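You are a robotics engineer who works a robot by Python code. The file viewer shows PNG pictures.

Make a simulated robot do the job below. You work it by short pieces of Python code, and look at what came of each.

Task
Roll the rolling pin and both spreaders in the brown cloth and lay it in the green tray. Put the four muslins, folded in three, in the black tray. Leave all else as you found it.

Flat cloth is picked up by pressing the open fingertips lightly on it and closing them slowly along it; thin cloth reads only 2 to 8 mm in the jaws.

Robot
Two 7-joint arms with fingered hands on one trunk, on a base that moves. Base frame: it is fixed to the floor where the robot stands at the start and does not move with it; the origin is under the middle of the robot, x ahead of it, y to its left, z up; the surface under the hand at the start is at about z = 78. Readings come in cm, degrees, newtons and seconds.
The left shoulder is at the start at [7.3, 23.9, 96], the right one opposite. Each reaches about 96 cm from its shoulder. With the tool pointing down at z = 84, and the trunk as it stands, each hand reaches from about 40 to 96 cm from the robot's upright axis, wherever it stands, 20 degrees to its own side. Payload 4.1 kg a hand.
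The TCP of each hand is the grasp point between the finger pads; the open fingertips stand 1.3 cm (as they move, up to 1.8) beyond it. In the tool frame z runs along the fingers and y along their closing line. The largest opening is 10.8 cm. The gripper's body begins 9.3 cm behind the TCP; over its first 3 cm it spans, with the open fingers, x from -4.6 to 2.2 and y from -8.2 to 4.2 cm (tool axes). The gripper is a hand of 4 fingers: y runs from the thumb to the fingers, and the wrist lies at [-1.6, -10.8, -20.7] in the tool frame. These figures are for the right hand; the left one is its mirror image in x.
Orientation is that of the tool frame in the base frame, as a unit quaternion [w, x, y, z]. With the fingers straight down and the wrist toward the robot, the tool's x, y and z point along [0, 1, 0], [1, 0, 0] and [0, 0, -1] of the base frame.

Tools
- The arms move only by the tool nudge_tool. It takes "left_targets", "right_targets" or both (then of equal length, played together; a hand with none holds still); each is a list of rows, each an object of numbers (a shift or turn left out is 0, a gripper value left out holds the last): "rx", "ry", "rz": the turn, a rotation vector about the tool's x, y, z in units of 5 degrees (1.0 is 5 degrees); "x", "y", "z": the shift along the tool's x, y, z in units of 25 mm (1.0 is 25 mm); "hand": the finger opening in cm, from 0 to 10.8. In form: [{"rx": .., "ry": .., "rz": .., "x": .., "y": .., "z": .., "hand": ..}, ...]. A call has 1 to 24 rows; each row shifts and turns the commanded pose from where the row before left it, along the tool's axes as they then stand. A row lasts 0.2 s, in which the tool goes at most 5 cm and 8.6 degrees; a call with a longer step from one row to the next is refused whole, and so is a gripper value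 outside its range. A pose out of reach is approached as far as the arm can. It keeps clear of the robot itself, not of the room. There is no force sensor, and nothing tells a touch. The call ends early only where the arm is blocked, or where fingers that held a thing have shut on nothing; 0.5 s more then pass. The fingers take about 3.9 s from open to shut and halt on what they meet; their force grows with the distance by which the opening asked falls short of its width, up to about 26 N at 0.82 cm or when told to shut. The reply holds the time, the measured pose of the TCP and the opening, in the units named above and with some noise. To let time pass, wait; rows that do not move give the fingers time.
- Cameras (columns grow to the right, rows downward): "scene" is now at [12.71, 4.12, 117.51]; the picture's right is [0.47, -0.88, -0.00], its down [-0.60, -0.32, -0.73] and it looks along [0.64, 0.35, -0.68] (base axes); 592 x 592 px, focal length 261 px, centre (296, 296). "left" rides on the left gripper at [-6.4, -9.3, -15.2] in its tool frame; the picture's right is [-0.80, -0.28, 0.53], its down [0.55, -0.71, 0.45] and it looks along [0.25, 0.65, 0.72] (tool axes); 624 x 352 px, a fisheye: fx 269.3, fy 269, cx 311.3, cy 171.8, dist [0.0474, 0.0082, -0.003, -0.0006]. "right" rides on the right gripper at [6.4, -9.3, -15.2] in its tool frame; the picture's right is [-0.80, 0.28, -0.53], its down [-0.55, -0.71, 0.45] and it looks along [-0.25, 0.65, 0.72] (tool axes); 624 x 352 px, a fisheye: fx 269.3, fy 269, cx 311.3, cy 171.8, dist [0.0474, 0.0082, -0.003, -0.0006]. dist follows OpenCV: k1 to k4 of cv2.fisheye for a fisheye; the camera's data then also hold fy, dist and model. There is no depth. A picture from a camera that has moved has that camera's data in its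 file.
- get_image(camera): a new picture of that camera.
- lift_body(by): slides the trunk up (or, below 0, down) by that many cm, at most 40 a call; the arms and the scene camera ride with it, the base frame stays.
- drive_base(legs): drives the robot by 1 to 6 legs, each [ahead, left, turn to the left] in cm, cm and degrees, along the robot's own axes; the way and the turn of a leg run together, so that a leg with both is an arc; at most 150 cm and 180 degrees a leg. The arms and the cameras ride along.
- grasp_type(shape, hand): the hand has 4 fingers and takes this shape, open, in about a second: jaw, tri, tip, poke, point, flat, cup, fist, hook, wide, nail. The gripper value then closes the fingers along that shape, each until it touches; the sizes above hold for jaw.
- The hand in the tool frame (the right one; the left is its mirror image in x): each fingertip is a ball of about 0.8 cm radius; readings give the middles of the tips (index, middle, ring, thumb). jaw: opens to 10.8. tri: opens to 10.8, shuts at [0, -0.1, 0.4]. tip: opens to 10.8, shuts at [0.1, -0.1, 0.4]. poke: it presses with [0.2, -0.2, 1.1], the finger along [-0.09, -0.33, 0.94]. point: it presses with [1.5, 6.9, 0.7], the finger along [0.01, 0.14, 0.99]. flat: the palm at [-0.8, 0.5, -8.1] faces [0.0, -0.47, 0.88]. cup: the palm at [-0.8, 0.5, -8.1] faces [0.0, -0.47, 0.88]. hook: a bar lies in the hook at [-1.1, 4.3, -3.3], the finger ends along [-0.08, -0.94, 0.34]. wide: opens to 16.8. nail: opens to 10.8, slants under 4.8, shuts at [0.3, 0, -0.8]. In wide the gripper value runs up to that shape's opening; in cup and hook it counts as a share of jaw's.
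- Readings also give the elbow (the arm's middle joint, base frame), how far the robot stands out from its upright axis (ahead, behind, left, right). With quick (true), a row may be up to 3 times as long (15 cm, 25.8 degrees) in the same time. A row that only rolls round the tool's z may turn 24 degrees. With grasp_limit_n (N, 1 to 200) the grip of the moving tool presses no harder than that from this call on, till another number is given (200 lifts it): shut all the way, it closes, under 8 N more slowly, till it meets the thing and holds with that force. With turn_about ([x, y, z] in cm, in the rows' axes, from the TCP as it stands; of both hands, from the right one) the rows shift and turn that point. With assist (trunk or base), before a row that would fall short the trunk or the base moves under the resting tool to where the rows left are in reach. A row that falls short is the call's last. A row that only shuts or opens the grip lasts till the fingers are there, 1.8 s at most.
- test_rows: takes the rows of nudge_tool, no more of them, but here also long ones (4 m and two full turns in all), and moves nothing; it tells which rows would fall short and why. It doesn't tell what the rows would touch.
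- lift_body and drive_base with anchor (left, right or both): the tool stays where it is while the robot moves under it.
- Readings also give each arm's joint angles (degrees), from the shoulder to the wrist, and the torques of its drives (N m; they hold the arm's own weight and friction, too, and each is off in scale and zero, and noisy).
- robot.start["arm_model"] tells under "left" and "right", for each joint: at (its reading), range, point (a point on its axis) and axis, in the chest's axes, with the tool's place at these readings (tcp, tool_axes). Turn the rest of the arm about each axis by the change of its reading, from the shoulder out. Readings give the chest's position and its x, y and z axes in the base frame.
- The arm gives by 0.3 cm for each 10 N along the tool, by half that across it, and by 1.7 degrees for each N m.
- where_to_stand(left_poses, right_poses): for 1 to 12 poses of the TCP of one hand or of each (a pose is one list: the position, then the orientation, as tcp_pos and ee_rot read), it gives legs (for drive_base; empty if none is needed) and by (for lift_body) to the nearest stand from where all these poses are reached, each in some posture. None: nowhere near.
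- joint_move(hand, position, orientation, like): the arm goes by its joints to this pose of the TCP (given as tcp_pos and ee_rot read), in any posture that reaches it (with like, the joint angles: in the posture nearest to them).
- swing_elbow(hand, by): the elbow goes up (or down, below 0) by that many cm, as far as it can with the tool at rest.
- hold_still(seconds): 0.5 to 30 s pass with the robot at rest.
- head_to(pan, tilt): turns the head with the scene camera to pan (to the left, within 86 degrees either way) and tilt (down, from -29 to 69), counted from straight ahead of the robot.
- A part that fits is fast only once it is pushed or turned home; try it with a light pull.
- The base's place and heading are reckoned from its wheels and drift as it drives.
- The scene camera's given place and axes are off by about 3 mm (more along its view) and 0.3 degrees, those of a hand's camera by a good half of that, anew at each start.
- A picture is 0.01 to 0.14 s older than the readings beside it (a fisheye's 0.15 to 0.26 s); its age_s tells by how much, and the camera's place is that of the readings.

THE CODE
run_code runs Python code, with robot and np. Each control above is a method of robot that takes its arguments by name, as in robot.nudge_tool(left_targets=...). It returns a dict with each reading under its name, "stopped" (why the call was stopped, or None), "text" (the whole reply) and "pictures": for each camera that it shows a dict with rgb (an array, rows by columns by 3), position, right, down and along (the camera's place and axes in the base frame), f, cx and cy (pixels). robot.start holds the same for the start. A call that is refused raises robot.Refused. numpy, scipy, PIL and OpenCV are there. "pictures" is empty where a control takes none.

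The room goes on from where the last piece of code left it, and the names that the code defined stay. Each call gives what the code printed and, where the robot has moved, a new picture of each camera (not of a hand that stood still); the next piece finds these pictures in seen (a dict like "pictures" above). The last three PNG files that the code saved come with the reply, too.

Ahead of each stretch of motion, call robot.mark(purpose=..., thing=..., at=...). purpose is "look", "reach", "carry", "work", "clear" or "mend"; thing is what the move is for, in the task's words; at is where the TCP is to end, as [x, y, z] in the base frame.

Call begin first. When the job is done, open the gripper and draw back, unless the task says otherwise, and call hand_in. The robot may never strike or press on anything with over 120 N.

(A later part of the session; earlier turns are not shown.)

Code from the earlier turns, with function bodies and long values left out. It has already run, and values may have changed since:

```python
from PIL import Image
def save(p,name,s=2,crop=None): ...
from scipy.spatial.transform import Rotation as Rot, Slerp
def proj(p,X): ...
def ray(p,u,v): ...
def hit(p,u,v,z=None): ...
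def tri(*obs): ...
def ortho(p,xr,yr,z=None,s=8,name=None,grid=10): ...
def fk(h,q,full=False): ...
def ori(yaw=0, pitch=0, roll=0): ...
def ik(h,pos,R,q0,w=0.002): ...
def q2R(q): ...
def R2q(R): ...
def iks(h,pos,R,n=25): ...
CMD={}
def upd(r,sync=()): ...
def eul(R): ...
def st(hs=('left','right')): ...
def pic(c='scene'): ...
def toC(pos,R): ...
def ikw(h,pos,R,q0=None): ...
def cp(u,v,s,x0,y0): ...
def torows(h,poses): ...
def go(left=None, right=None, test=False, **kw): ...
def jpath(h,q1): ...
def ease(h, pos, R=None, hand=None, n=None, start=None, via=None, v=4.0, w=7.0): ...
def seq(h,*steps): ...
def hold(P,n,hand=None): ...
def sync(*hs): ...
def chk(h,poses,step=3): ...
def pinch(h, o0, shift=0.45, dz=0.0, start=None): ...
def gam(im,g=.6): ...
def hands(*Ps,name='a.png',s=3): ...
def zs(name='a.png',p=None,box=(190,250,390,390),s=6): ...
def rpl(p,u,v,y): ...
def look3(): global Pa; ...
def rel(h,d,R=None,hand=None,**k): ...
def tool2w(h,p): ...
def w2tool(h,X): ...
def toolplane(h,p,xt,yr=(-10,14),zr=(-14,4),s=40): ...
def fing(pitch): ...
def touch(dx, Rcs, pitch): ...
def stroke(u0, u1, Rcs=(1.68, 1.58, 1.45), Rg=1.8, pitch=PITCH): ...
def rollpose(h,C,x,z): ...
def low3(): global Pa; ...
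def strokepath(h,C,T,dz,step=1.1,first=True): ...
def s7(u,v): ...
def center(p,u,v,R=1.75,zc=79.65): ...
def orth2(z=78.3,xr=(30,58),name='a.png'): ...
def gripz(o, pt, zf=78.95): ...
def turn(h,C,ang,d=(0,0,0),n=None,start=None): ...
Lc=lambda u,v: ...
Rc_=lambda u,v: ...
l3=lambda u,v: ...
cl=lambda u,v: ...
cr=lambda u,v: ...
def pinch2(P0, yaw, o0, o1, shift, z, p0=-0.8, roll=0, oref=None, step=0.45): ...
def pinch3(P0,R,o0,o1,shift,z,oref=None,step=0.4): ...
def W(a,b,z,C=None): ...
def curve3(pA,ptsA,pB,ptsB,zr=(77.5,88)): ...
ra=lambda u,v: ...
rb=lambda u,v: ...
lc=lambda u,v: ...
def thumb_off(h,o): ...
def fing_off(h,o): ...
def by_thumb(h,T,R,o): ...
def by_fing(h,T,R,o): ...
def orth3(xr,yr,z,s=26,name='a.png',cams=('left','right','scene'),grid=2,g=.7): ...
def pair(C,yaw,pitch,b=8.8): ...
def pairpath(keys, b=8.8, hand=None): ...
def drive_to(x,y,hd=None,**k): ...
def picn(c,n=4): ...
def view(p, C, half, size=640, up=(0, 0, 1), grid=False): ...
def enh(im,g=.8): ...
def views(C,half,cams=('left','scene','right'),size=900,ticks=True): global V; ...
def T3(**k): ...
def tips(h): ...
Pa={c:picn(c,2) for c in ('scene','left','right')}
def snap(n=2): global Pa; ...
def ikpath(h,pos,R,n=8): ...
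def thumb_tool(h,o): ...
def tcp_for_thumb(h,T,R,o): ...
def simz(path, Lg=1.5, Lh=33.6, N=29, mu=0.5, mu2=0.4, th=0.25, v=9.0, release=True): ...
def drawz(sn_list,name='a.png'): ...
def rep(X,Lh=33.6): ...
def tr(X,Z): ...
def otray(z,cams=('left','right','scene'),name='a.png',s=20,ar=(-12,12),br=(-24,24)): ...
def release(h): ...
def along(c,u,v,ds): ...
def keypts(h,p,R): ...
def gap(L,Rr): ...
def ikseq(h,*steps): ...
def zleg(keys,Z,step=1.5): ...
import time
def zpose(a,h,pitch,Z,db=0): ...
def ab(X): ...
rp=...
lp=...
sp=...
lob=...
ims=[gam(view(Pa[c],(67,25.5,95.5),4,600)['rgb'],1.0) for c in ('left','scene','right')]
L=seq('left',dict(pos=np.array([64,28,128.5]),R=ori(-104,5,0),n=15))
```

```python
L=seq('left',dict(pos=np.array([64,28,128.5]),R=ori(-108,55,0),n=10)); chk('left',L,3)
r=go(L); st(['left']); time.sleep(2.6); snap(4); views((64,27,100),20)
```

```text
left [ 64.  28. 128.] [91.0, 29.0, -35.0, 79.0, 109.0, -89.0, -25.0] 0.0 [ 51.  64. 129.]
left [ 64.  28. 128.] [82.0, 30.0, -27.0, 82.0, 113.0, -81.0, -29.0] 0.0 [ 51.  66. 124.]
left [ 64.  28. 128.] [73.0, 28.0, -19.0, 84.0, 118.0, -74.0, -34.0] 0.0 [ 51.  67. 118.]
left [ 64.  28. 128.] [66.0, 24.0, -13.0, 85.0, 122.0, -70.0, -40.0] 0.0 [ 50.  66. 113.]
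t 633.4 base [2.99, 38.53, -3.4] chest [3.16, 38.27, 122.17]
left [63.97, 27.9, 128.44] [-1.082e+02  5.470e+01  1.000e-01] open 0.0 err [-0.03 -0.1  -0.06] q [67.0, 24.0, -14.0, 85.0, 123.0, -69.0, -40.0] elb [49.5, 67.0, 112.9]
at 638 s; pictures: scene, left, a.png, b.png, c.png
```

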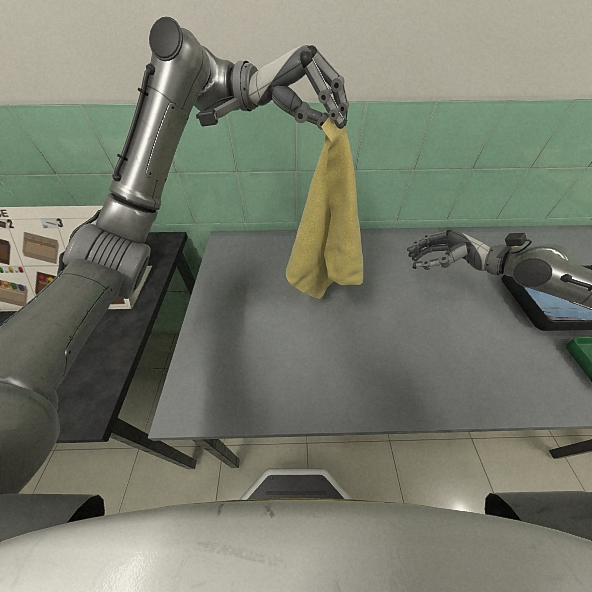

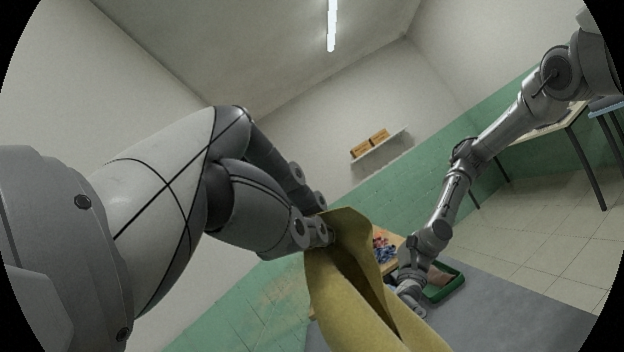

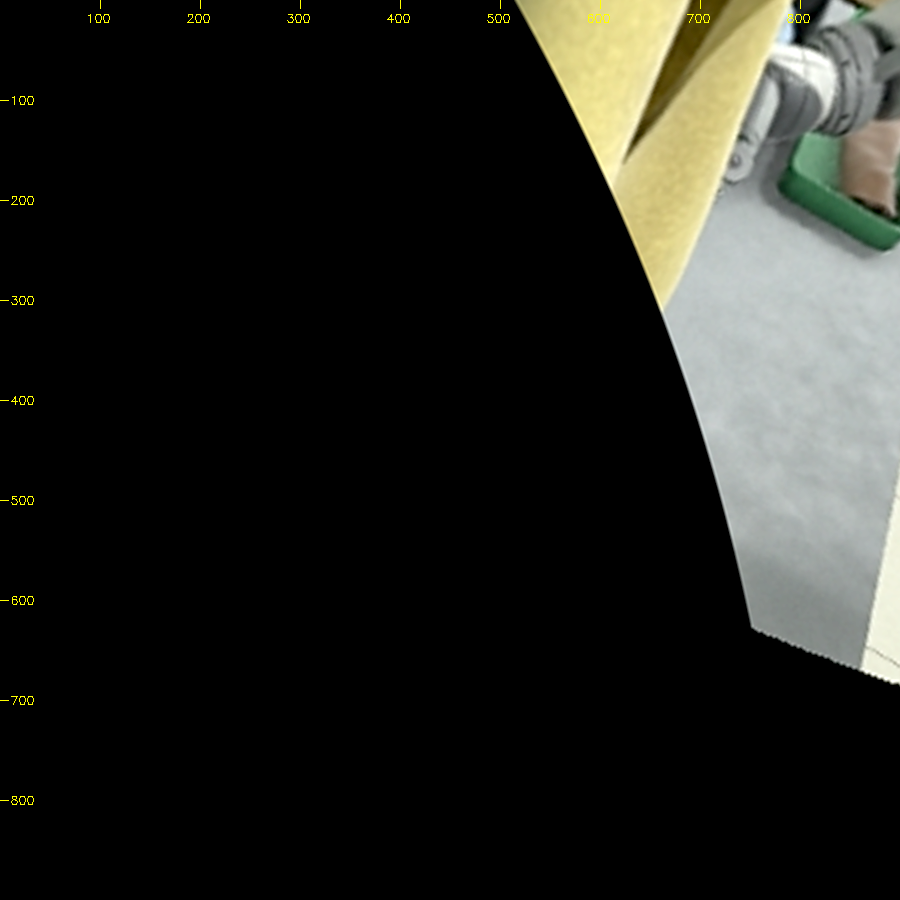

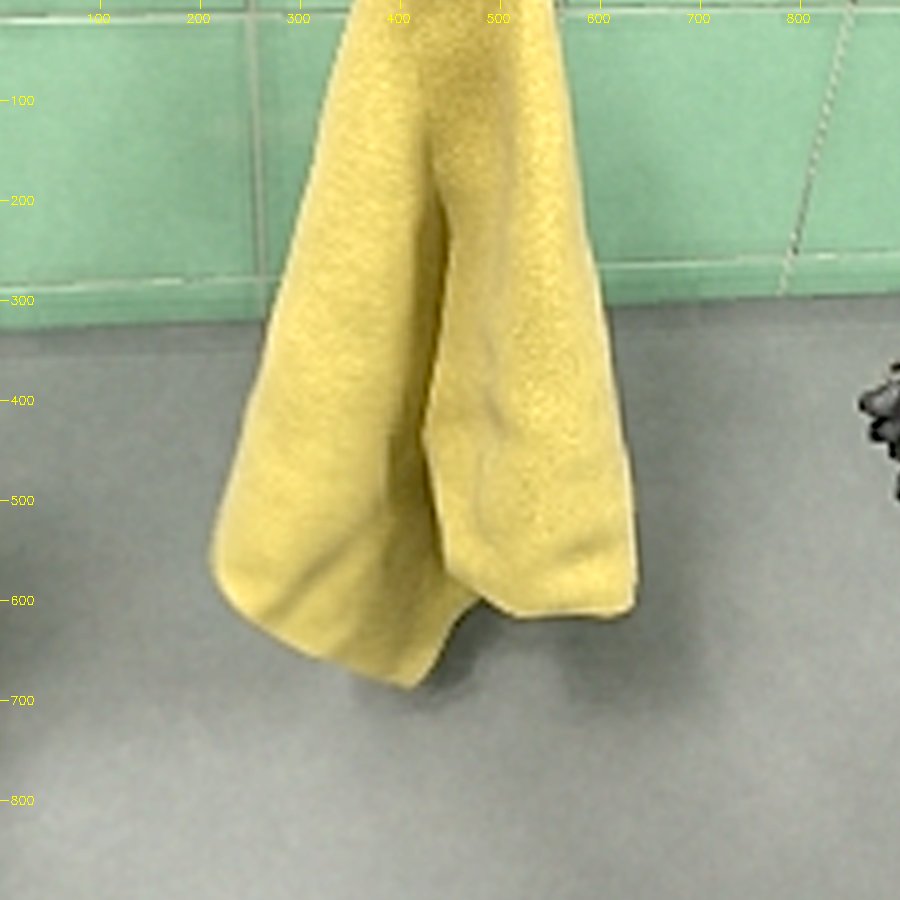

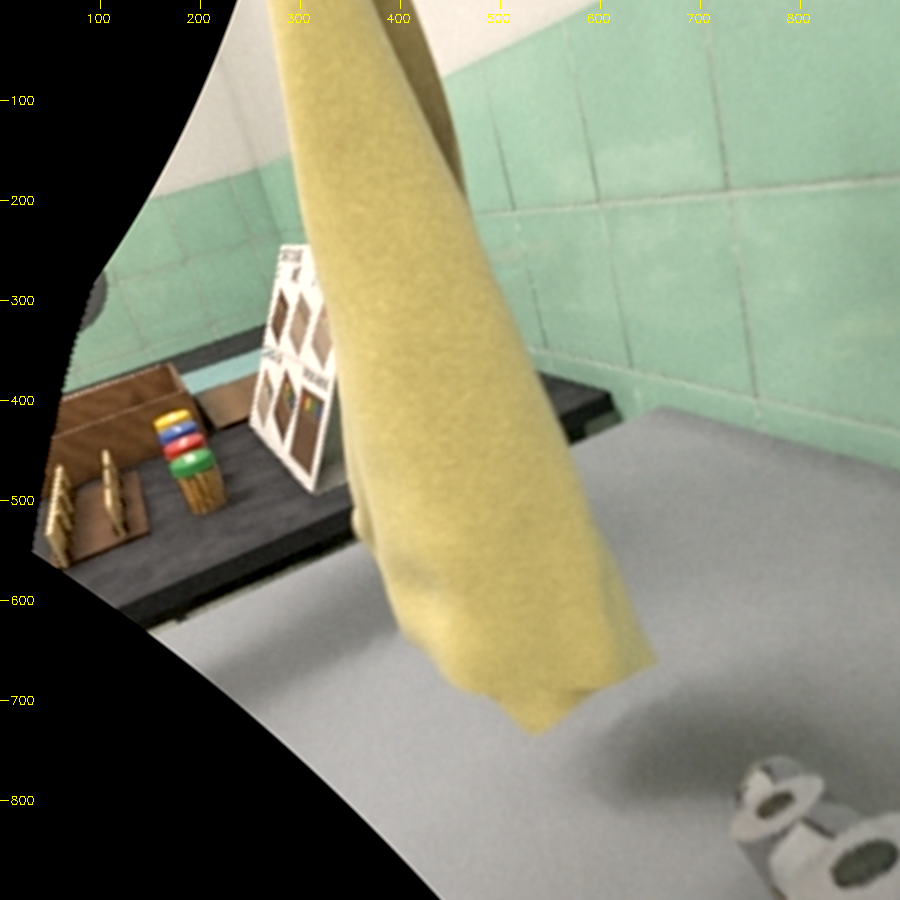

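```python
sp=[(425,150),(440,200),(452,240),(438,330),(425,430),(435,500),(447,570),(490,603),(520,617),(570,615),(620,617),(637,600)]
rp=[(300,200),(330,330),(352,470),(375,555),(400,630),(450,685),(490,695),(535,735),(590,693),(655,660),(610,550)]
print(curve3(V['scene'],sp,V['right'],rp,zr=(85,118)))
print(curve3(V['scene'],[(212,555),(230,600),(280,640),(340,662),(410,688),(440,655),(480,600)],V['right'],rp+[(352,500),(358,540)],zr=(78,100)))
views((62,27,95),10,cams=('scene','right'))
```

```text
[[ 63.85  28.75 115.17 107.52]
 [ 62.84  28.27 113.6   61.36]
 [ 61.76  27.94 112.5   23.7 ]
 [ 61.02  28.43 108.89   2.15]
 [ 60.61  28.82 104.17   0.72]
 [ 70.65  26.13  90.66   0.56]
 [ 70.67  25.22  85.31   0.39]
 [ 59.    25.8   95.21   0.43]
 [ 64.56  22.64  87.83   0.77]
 [ 58.83  22.08  94.11   0.79]
 [ 60.9   18.82  91.29   1.41]
 [ 58.93  18.99  94.59   0.43]]
[[62.01 37.73 96.65  0.68]
 [61.7  37.09 94.03  0.34]
 [61.09 34.96 91.72  0.42]
 [69.44 31.21 79.99  0.21]
 [63.86 28.26 83.97  0.37]
 [59.89 27.69 90.99  0.28]
 [67.09 24.15 86.59  0.51]]
at 638 s; pictures: a.png, b.png
```

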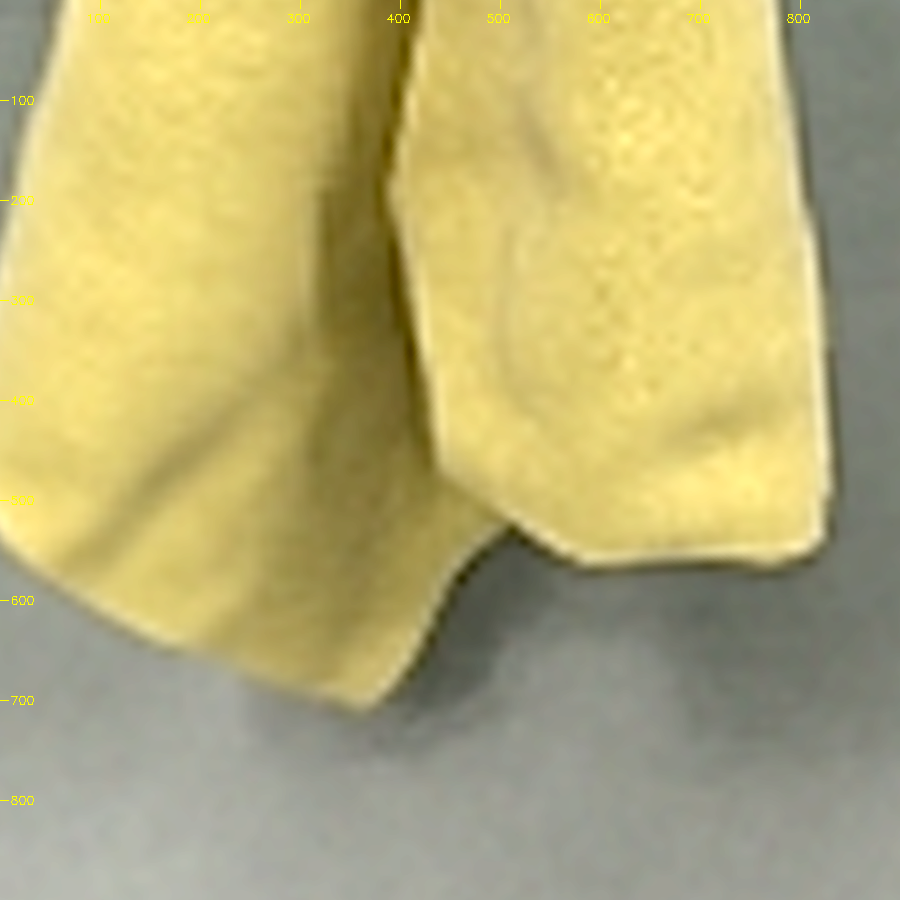

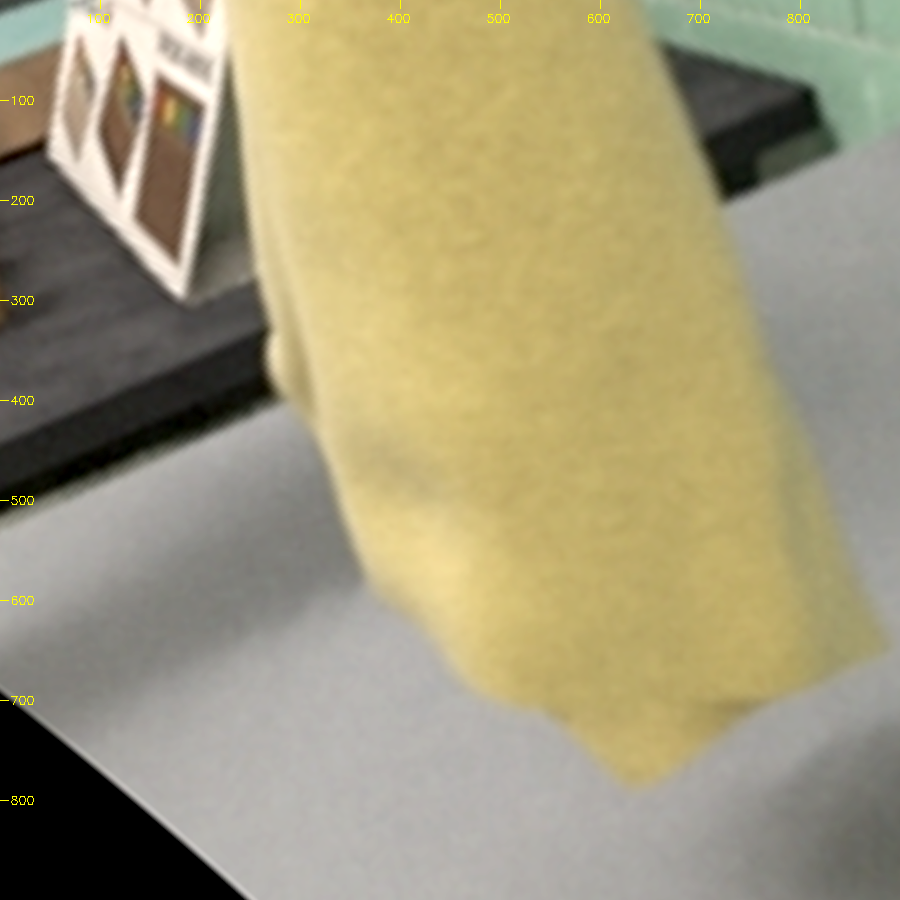

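```python
P=ikseq('right',dict(pos=np.array([77,13,100.]),R=ori(32,0,68),via=[(72,6,100)],n=9))
robot.mark(purpose='reach',thing='yellow muslin',at=[70,31,98])
r=go(None,P); st(['right']); Vs=dict(V); snap(4); views((66,30,100),18,cams=('right','scene'))
```

```text
right [ 72.   8. 100.] [42.0, 53.0, -26.0, 75.0, 121.0, -61.0, 10.0] 0.0 [ 32. -14. 108.]
right [ 77.  13. 100.] [68.0, 28.0, 2.0, 21.0, 91.0, -96.0, -14.0] 0.68 [ 46.   2. 115.]
t 640.1 base [2.99, 38.54, -3.4] chest [3.29, 38.34, 122.07]
right [76.8, 12.28, 99.94] [29.3 -0.5 67.7] open 3.29 err [-0.2  -0.72 -0.06] q [68.0, 33.0, -20.0, 20.0, 113.0, -92.0, -15.0] elb [45.3, 0.6, 115.6]
at 640 s; pictures: scene, right, a.png, b.png
```

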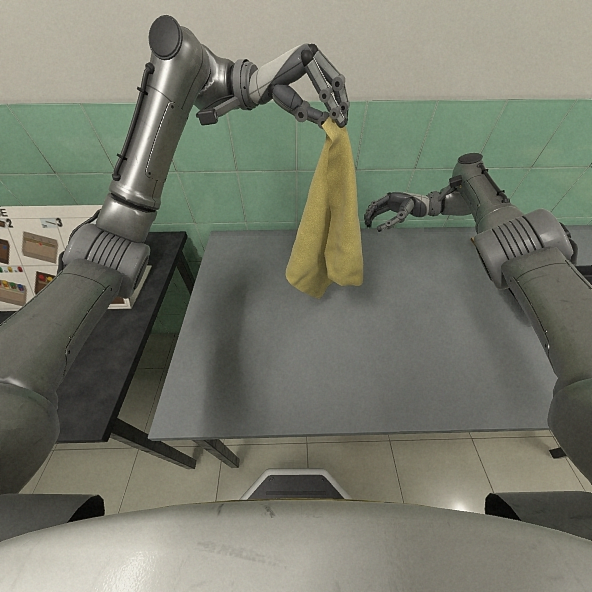

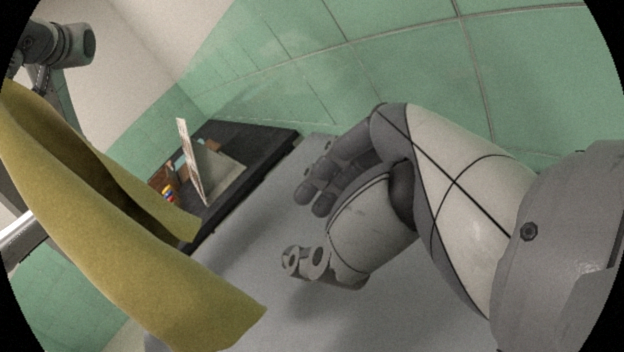

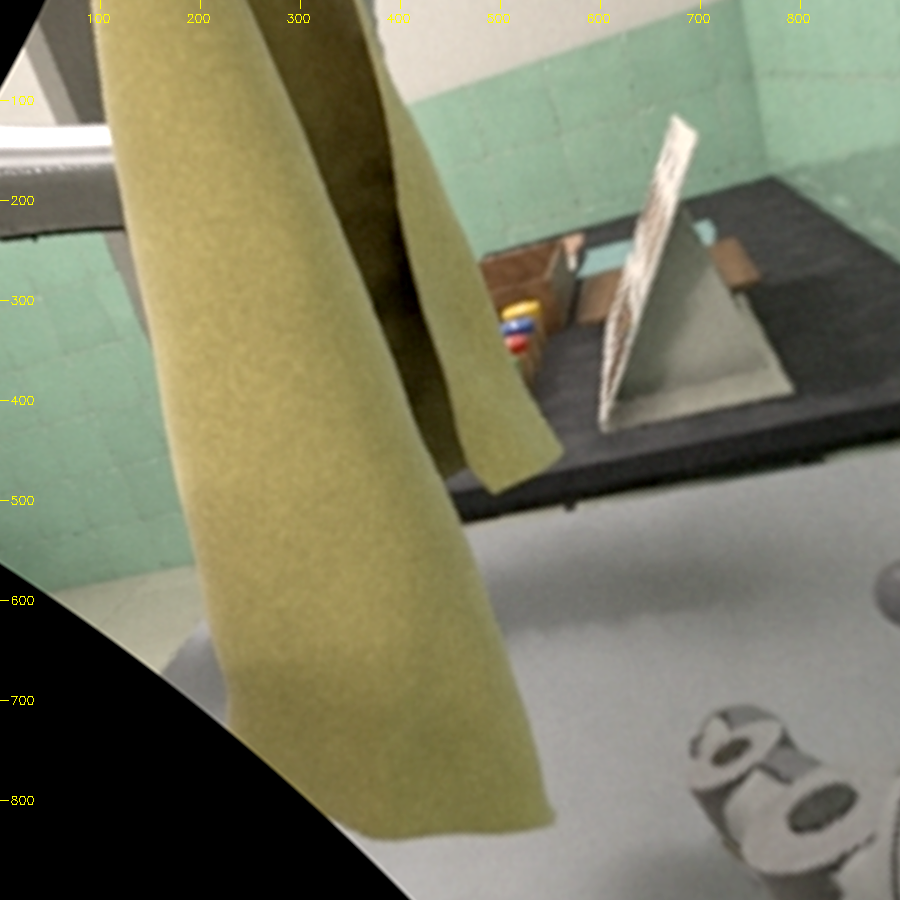

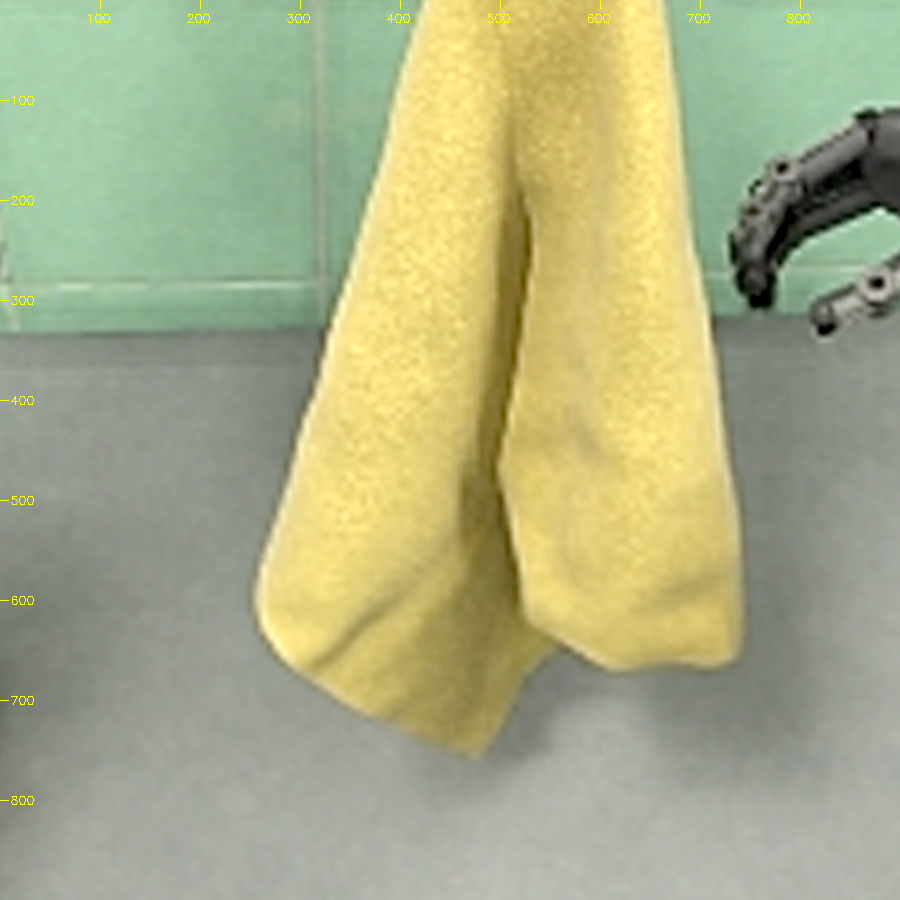

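```python
p=V['right']; top=tips('left')[[0,1,3]].mean(0); print(top,p['position'])
for nm,uv in (('A',(495,494)),('fold',(563,455)),('edge1',(462,440)),('edge2',(415,290))):
    d=ray(p,*uv); print(nm)
    for t in (32,35,38,41,44):
        Xp=p['position']+t*d; print('  ',t,Xp.round(1),round(np.linalg.norm(Xp-top),1),proj(Vs['right'],Xp).round(),proj(V['scene'],Xp).round())
VA=dict(V)
```

```text
[ 63.96        27.53333333 128.13666667] [ 74.53  -2.42 111.57]
A
   32 [68.1 26.4 99.2] 29.2 [653. 177.] [529. 427.]
   35 [67.5 29.1 98.1] 30.3 [581. 209.] [465. 461.]
   38 [66.9 31.8 96.9] 31.6 [517. 237.] [401. 495.]
   41 [66.2 34.5 95.8] 33.2 [462. 261.] [337. 529.]
   44 [65.6 37.2 94.6] 34.9 [413. 283.] [273. 563.]
fold
   32 [70.7 27.1 99.9] 29.1 [729. 100.] [503. 377.]
   35 [70.3 29.9 98.8] 30.1 [660. 130.] [439. 405.]
   38 [70.  32.7 97.7] 31.5 [599. 156.] [374. 434.]
   41 [69.6 35.4 96.6] 33.0 [547. 178.] [310. 462.]
   44 [69.3 38.2 95.5] 34.7 [500. 198.] [246. 490.]
edge1
   32 [ 67.3  27.  101.3] 27.0 [589.  94.] [520. 400.]
   35 [ 66.7  29.8 100.4] 28.0 [514. 126.] [453. 432.]
   38 [66.  32.5 99.4] 29.3 [449. 153.] [386. 465.]
   41 [65.3 35.3 98.4] 30.7 [391. 176.] [318. 497.]
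   44 [64.6 38.1 97.5] 32.4 [340. 197.] [250. 530.]
edge2
   32 [ 67.   28.3 106.8] 21.6 [ 485. -163.] [497. 294.]
   35 [ 66.3  31.2 106.3] 22.3 [ 404. -135.] [423. 318.]
   38 [ 65.6  34.1 105.9] 23.3 [ 334. -111.] [348. 342.]
   41 [ 64.9  36.9 105.4] 24.6 [272. -89.] [272. 367.]
   44 [ 64.2  39.8 104.9] 26.2 [217. -70.] [194. 392.]
at 640 s; pictures: none, as the robot has not moved
```

```python
upd(r,('right',))
for Rt,pos in ((ori(-8,-18,0),[66,28,126.5]),(ori(-8,-18,-20),[66,28,126.5])):
    L=seq('left',dict(pos=np.array(pos,float),R=Rt,n=20)); chk('left',L,5)
    go(L,test=True)
Rr=seq('right',dict(pos=np.array([56,11,101.]),R=ori(-40,0,70),via=[(68,2,100)],n=16)); chk('right',Rr,5)
```

```text
left [ 64.  28. 128.] [68.0, 33.0, -23.0, 101.0, 99.0, -59.0, -2.0] 0.0 [ 49.  71. 115.]
left [ 65.  28. 128.] [77.0, 35.0, -33.0, 105.0, 78.0, -71.0, 35.0] 0.0 [ 51.  70. 121.]
left [ 66.  28. 127.] [90.0, 32.0, -43.0, 98.0, 76.0, -91.0, 58.0] 0.0 [ 51.  66. 129.]
left [ 66.  28. 126.] [100.0, 24.0, -51.0, 81.0, 80.0, -108.0, 70.0] 0.0 [ 51.  58. 134.]
every row is in reach
left fingertips at the last pose, as now bent (base frame): [[66.0, 27.1, 125.9], [66.1, 28.8, 125.9], [66.3, 30.5, 126.3], [65.1, 27.9, 126.3]]
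left [ 64.  28. 128.] [67.0, 33.0, -23.0, 98.0, 105.0, -57.0, -5.0] 0.0 [ 49.  71. 115.]
left [ 65.  28. 128.] [73.0, 36.0, -31.0, 104.0, 85.0, -63.0, 33.0] 0.0 [ 50.  72. 119.]
left [ 66.  28. 127.] [84.0, 36.0, -40.0, 101.0, 81.0, -78.0, 60.0] 0.0 [ 51.  70. 125.]
left [ 66.  28. 126.] [93.0, 32.0, -46.0, 91.0, 85.0, -94.0, 76.0] 0.0 [ 51.  65. 131.]
every row is in reach
left fingertips at the last pose, as now bent (base frame): [[66.0, 27.0, 126.1], [66.1, 28.6, 125.6], [66.3, 30.3, 125.4], [65.2, 27.8, 126.3]]
right [ 76.  12. 100.] [75.0, 30.0, -21.0, 3.0, 112.0, -94.0, -23.0] 0.0 [ 47.   3. 119.]
right [ 70.   7. 100.] [70.0, 36.0, -65.0, 2.0, 164.0, -95.0, -22.0] 8.01 [ 45.  -0. 116.]
right [ 62.   8. 101.] [63.0, 38.0, -54.0, 2.0, 164.0, -98.0, -23.0] 17.9 [ 43.  -3. 112.]
right [ 56.  11. 101.] [53.0, 35.0, -33.0, 2.0, 164.0, -99.0, -33.0] 27.02 [ 41.  -3. 107.]
at 640 s; pictures: scene
```

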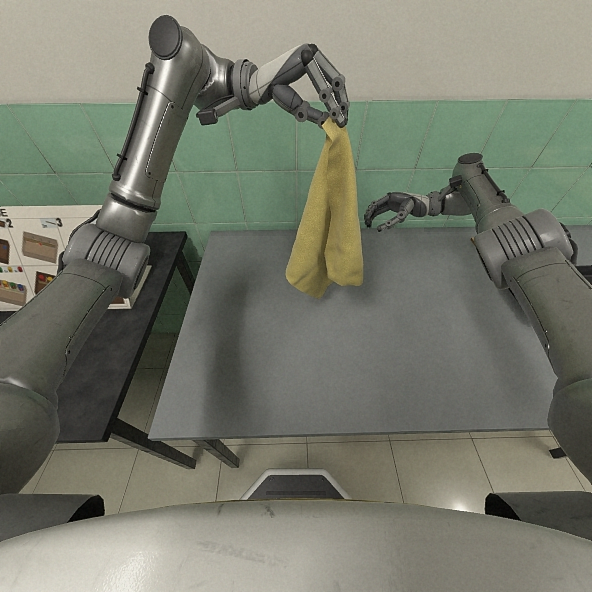

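```python
L=seq('left',dict(pos=np.array([67,28,128.]),R=ori(-8,-18,-8),n=20))
Rr=seq('right',dict(pos=np.array([57,10,101.]),R=ori(-35,0,70),via=[(66,9,100)],n=15)); chk('right',Rr,2)
t=go(L,Rr,test=True)
if 'every row is in reach' in t['text']:
    robot.mark(purpose='work',thing='yellow muslin',at=[67,28,128])
    r=go(L,Rr); st(); upd(r,('right',)); time.sleep(2.6); snap(4); views((66,26,98),16)
```

```text
right [ 76.  12. 100.] [59.0, 37.0, -20.0, 39.0, 116.0, -85.0, -5.0] 0.0 [ 42.  -4. 111.]
right [ 73.  11. 100.] [44.0, 45.0, -19.0, 69.0, 116.0, -68.0, 10.0] 0.0 [ 35. -10. 106.]
right [ 71.  11. 100.] [34.0, 50.0, -18.0, 87.0, 112.0, -54.0, 21.0] 0.0 [ 29. -14. 104.]
right [ 68.  10. 100.] [24.0, 56.0, -18.0, 102.0, 102.0, -40.0, 36.0] 0.0 [ 23. -17. 103.]
right [ 65.  10. 100.] [14.0, 54.0, -13.0, 115.0, 79.0, -35.0, 57.0] 0.0 [ 18. -17. 100.]
right [ 62.  10. 101.] [6.0, 45.0, -6.0, 124.0, 56.0, -40.0, 72.0] 0.0 [ 14. -13.  95.]
right [ 59.  10. 101.] [-0.0, 35.0, -3.0, 133.0, 38.0, -48.0, 82.0] 0.0 [10. -8. 91.]
right [ 57.  10. 101.] [-3.0, 28.0, -3.0, 138.0, 26.0, -53.0, 86.0] 0.0 [ 8. -4. 88.]
every row is in reach
left fingertips at the last pose, as now bent (base frame): [[67.0, 27.1, 127.5], [67.2, 28.8, 127.3], [67.3, 30.5, 127.5], [66.2, 27.9, 127.8]]
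right fingertips at the last pose, as now bent (base frame): [[58.9, 9.3, 101.6], [58.6, 8.9, 99.9], [58.0, 8.0, 98.4], [54.8, 11.7, 100.7]]
t 645.0 base [2.99, 38.54, -3.4] chest [3.13, 38.25, 121.8]
left [67.01, 27.9, 127.94] [ -8.3 -18.2  -7.7] open 0.0 err [ 0.01 -0.1  -0.06] q [106.0, 31.0, -60.0, 81.0, 91.0, -95.0, 70.0] elb [49.0, 61.8, 137.8]
right [56.56, 10.17, 101.02] [-34.2   0.9  70.1] open 3.29 err [-0.44  0.17  0.02] q [65.0, 90.0, -90.0, 140.0, 159.0, 46.0, 8.0] elb [21.1, -22.1, 127.8]
at 647 s; pictures: scene, right, left, a.png, b.png, c.png
```

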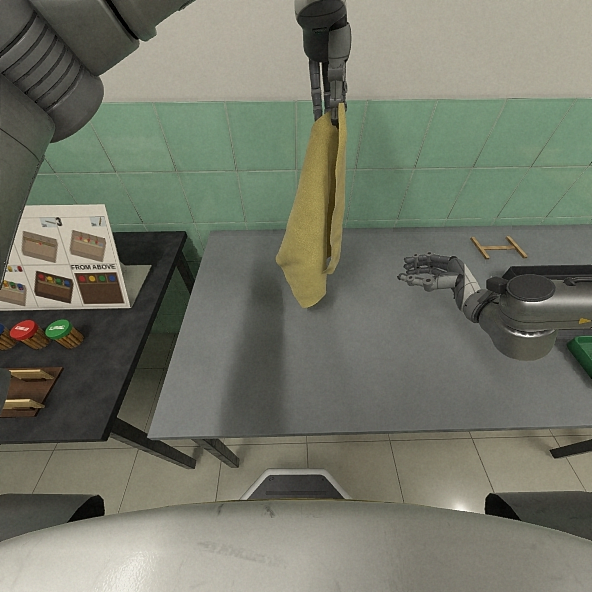

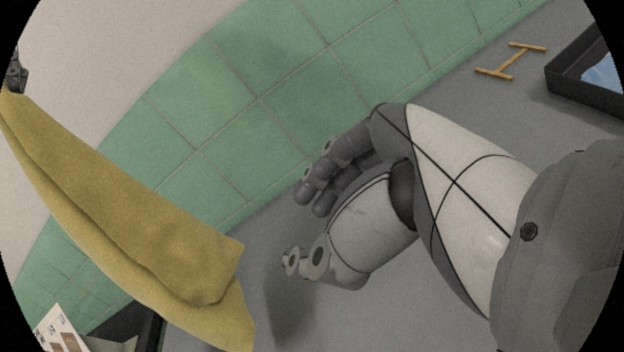

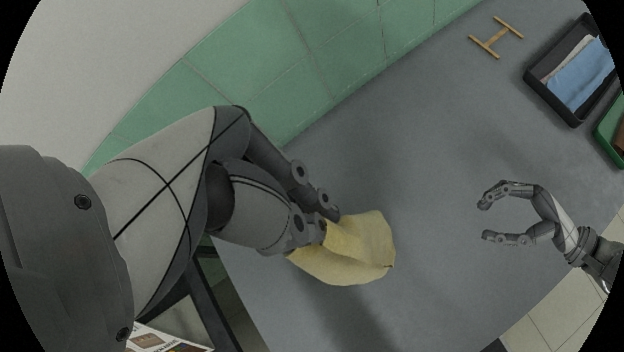

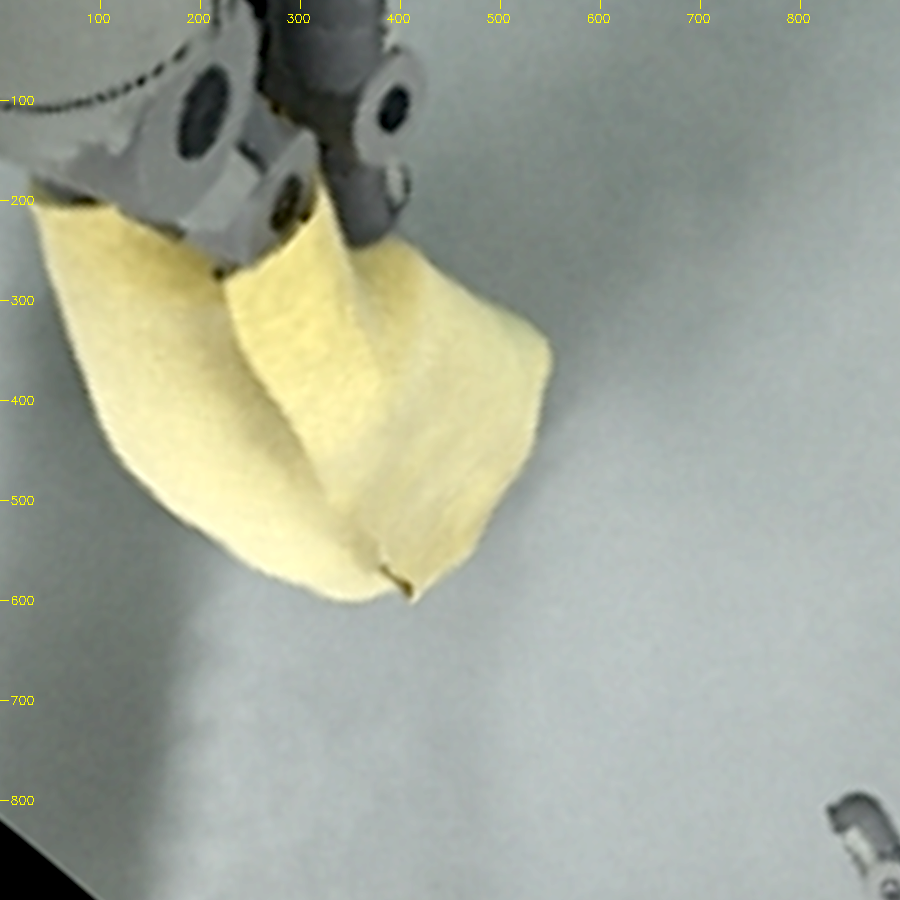

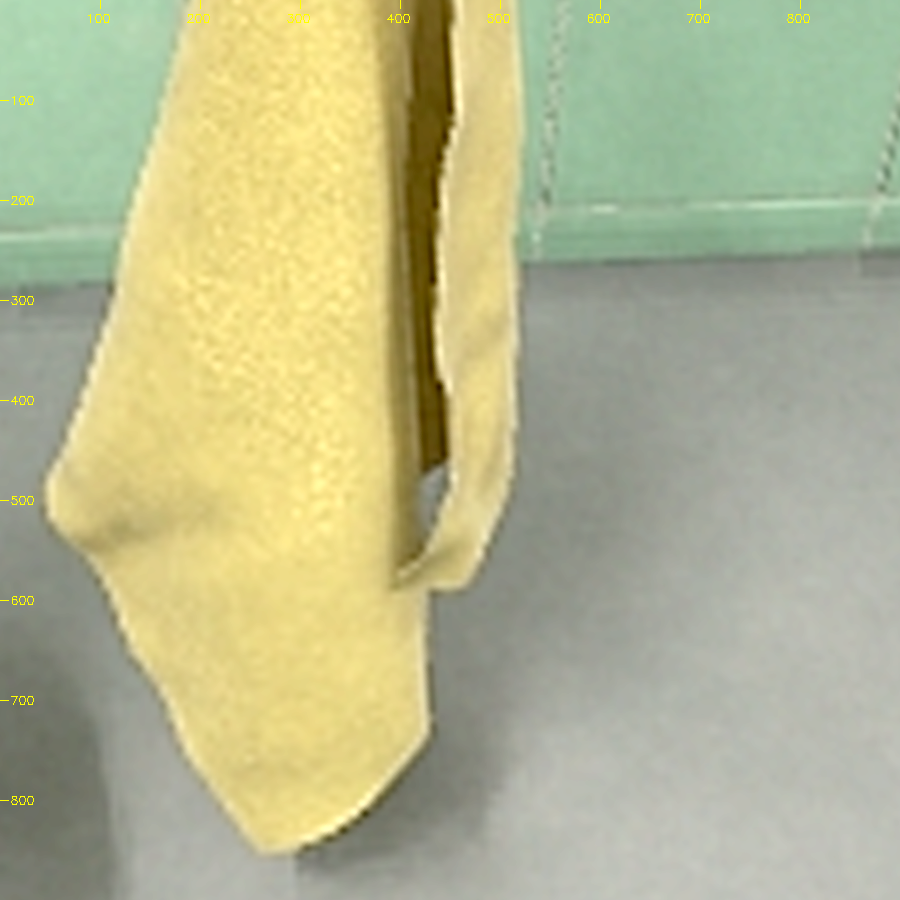

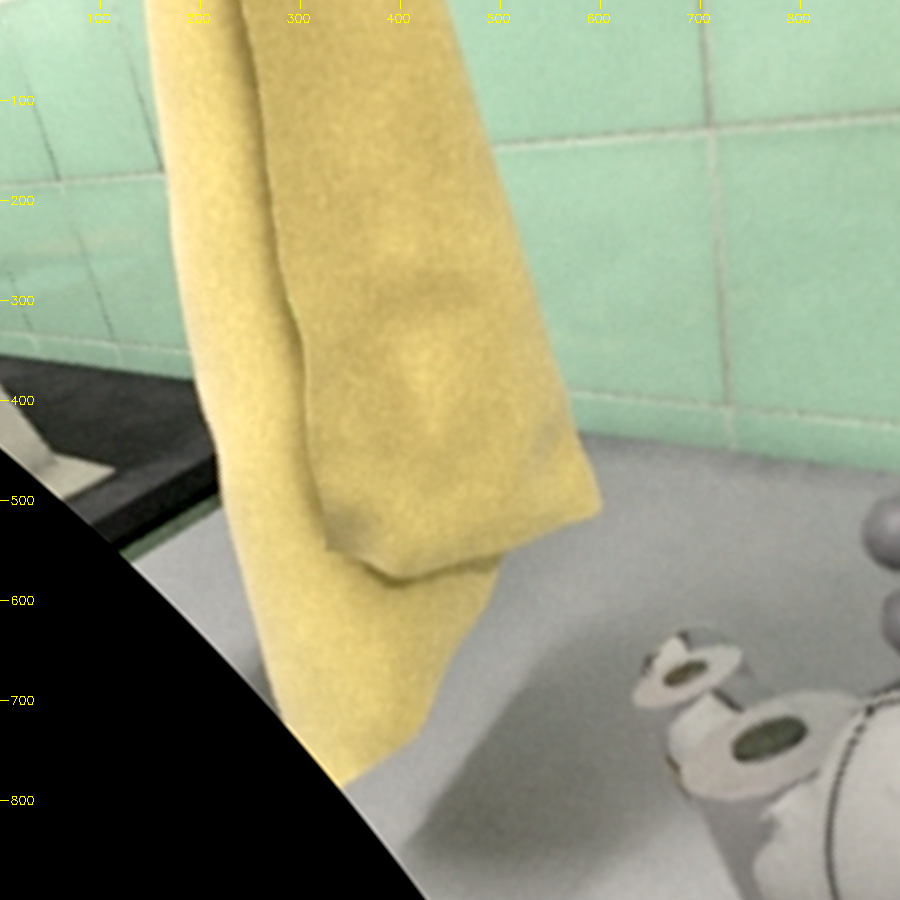

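```python
Cq=T3(s=(388,592),r=(328,548)); print('tip',Cq, T3(s=(388,592),r=(328,548),l=(385,567)))
sp=[(388,592),(415,565),(435,530),(452,480),(450,420),(437,340),(438,250),(445,160),(455,110),(455,0)]
rp=[(328,548),(318,490),(308,440),(305,360),(283,270),(270,170),(245,0),(235,-100)]
print('edge',curve3(V['scene'],sp,V['right'],rp,zr=(90,118)))
print('hem',curve3(V['right'],[(350,555),(375,570),(400,578),(450,563),(510,548),(600,515)],V['scene'],[(388,592),(430,588),(465,588),(480,555),(512,485),(515,400)],zr=(88,102)))
print('hem L',curve3(V['right'],[(350,555),(375,570),(400,578),(450,563),(510,548),(600,515)],V['left'],[(385,567),(415,602),(470,558),(495,505),(530,455),(552,355),(520,318)],zr=(88,102)))
print('lobe',curve3(V['right'],[(160,130),(175,270),(200,390),(218,470),(240,580),(275,700)],V['scene'],[(280,0),(290,200),(290,400),(280,600),(270,850)],zr=(78,118)))
print(V['right']['position'])
Vc=dict(V); views(Cq[0]+[1,-1,1.5],6,cams=('scene','right'))
```

```text
tip (array([61.69, 28.81, 95.69]), [0.14, 0.14]) (array([61.59, 28.5 , 95.78]), [0.36, 0.18, 0.42])
edge [[ 61.58  28.83  95.6    8.14]
 [ 61.17  28.02  97.2    1.09]
 [ 60.85  27.48  99.07   1.23]
 [ 60.74  27.05 101.33   1.02]
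 [ 61.39  27.11 103.33   1.16]
 [ 61.81  27.6  106.27   2.34]
 [ 62.46  27.61 109.2    2.57]
 [ 62.63  27.52 112.27   1.35]
 [ 62.74  27.29 113.87   0.8 ]
 [ 64.28  27.16 116.53  46.55]]
hem [[60.48 26.3  96.8   0.71]
 [61.56 26.47 95.53  0.16]
 [62.1  25.94 95.    0.59]
 [63.84 25.13 94.73  0.45]
 [65.95 24.04 94.33  1.01]
 [69.9  22.55 93.8   0.23]]
hem L [[60.72 26.57 96.6   0.79]
 [61.16 26.05 95.87  0.94]
 [61.71 25.55 95.33  0.82]
 [63.25 24.6  95.2   0.74]
 [65.32 23.56 94.8   1.41]
 [71.73 23.66 92.6   0.31]]
lobe [[ 62.48  32.33 110.19   8.17]
 [ 61.24  31.98 106.     8.71]
 [ 61.09  32.34 101.81   2.36]
 [ 60.96  32.51  98.76   1.43]
 [ 60.71  32.84  94.19   3.72]
 [ 60.69  32.96  88.48   1.63]]
[ 41.92   5.61 112.13]
at 647 s; pictures: a.png, b.png
```

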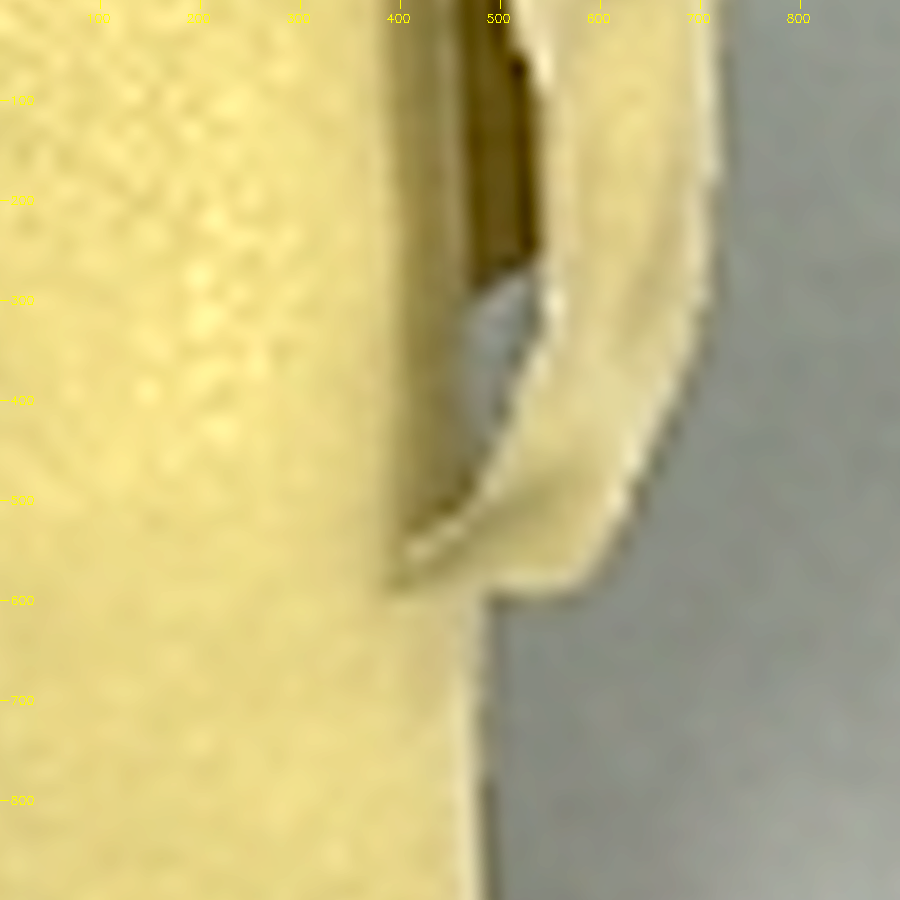

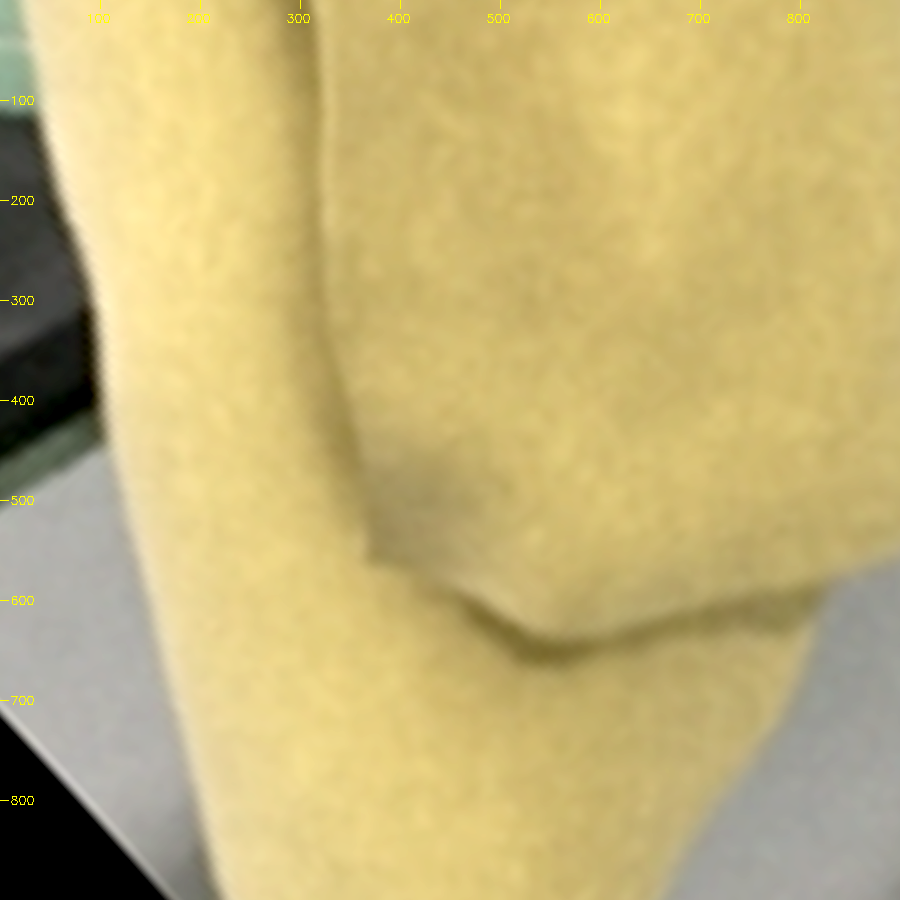

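```python
ax=CMD['left'][0].copy(); RLt=CMD['left'][1].copy()
def plan(rot,shift=(0,0,0),roll=72,n=12):
    Q=Rot.from_euler('z',rot,degrees=True).as_matrix(); a2=ax+np.array(shift,float)
    Gp=a2+Q@(np.array([62.2,26.4,99.6])-ax); R2=ori(-103+rot,0,roll)
    L=seq('left',dict(pos=a2,R=Q@RLt,n=n)); Rr=seq('right',dict(pos=Gp-6.5*R2[:,2],R=R2,via=[Gp-12*R2[:,2]+[0,-5,0]],n=n))
    return L,Rr,Gp,R2
for rot,sh in ((0,(0,0,0)),(25,(3,-2,0)),(45,(3,-2,0)),(60,(3,-2,0))):
    L,Rr,Gp,R2=plan(rot,sh); print(rot,Gp.round(1))
    Rr2=Rr+ease('right',Gp,start=Rr[-1][:2],n=4)
    chk('left',L,12); chk('right',Rr2,5)
    t=robot.test_rows(left_targets=torows('left',L+[L[-1]]*4),right_targets=torows('right',Rr2)); print(t['text'].split('left fingertips')[0])
```

```text
0 [62.2 26.4 99.6]
left [ 67.  28. 128.] [106.0, 31.0, -60.0, 81.0, 91.0, -94.0, 70.0] 0.0 [ 49.  62. 138.]
right [ 56.  11. 101.] [65.0, 88.0, -90.0, 142.0, 163.0, 52.0, 6.0] 0.0 [ 23. -22. 127.]
right [ 54.  19. 102.] [47.0, 49.0, -65.0, 144.0, 164.0, 115.0, -18.0] 3.23 [ 35. -11. 106.]
right [ 56.  27. 102.] [20.0, -2.0, -46.0, 130.0, 102.0, 115.0, -62.0] 0.0 [24. 17. 86.]
right [ 62.  26. 100.] [24.0, -3.0, -38.0, 118.0, 108.0, 110.0, -55.0] 0.0 [26. 18. 88.]
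right hand would fall short: row 2, 3, 4, 5, 6, 7, 8, 9, 10, 11, 13, 14, 15, 16 (row 2: joint 4, 5 at its end (1 is at the shoulder); short by 0.7 cm and 2.0 degrees; another posture of the arm reaches the last pose; with assist the robot looks for a place from which the rows are in reach)

25 [66.3 22.5 99.6]
left [ 70.  26. 128.] [109.0, 26.0, -64.0, 72.0, 88.0, -98.0, 91.0] 0.0 [ 49.  57. 139.]
right [ 56.  11. 101.] [65.0, 89.0, -90.0, 141.0, 162.0, 50.0, 7.0] 0.0 [ 22. -22. 127.]
right [ 57.  16. 102.] [24.0, 57.0, -40.0, 144.0, 164.0, 80.0, -29.0] 2.47 [ 22. -17. 103.]
right [ 60.  21. 102.] [33.0, 35.0, -44.0, 139.0, 154.0, 111.0, -40.0] 0.0 [31. -5. 96.]
right [ 66.  23. 100.] [36.0, 30.0, -44.0, 126.0, 154.0, 105.0, -37.0] 0.0 [33. -2. 96.]
right hand would fall short: row 3, 4, 5, 7, 8, 9, 10, 11, 12, 13, 14, 15, 16 (row 3: joint 4, 5 at its end (1 is at the shoulder); short by 0.7 cm and 3.0 degrees; another posture of the arm reaches the last pose; with assist the robot looks for a place from which the rows are in reach)

45 [67.7 21.5 99.6]
left [ 70.  26. 128.] [111.0, 24.0, -67.0, 71.0, 88.0, -104.0, 110.0] 0.0 [ 48.  56. 140.]
right [ 57.  10. 101.] [66.0, 89.0, -90.0, 140.0, 162.0, 47.0, 8.0] 0.0 [ 22. -22. 128.]
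right [ 60.  14. 102.] [104.0, 61.0, -136.0, 140.0, 164.0, 80.0, 35.0] 0.62 [ 38. -10. 136.]
right [ 62.  18. 102.] [23.0, 46.0, -33.0, 137.0, 164.0, 78.0, -39.0] 2.17 [ 24. -12.  97.]
right [ 68.  21. 100.] [19.0, 25.0, -21.0, 126.0, 164.0, 70.0, -60.0] 1.07 [23. -1. 89.]
right hand would fall short: row 6, 7, 8, 9, 10, 11, 12, 13, 14, 15, 16 (row 6: joint 5 at its end (1 is at the shoulder); short by 0.7 cm and 2.0 degrees; another posture of the arm reaches the last pose; with assist the robot looks for a place from which the rows are in reach)

60 [69.  21.  99.6]
left [ 70.  26. 128.] [113.0, 22.0, -68.0, 68.0, 89.0, -108.0, 125.0] 0.0 [ 48.  54. 140.]
right [ 57.  10. 101.] [66.0, 90.0, -90.0, 139.0, 161.0, 45.0, 8.0] 0.0 [ 22. -22. 128.]
right [ 62.  11. 102.] [82.0, 82.0, -105.0, 134.0, 164.0, 52.0, 14.0] 0.0 [ 28. -19. 130.]
right [ 65.  16. 102.] [106.0, 55.0, -137.0, 131.0, 164.0, 74.0, 40.0] 0.44 [ 40.  -6. 137.]
right [ 69.  21. 100.] [92.0, 55.0, -118.0, 122.0, 164.0, 69.0, 29.0] 1.59 [ 42.  -8. 130.]
right hand would fall short: row 11, 12, 13, 14, 15, 16 (row 11: joint 5 at its end (1 is at the shoulder); short by 0.9 cm and 1.0 degrees; another posture of the arm reaches the last pose; with assist the robot looks for a place from which the rows are in reach)
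at 647 s; pictures: scene
```

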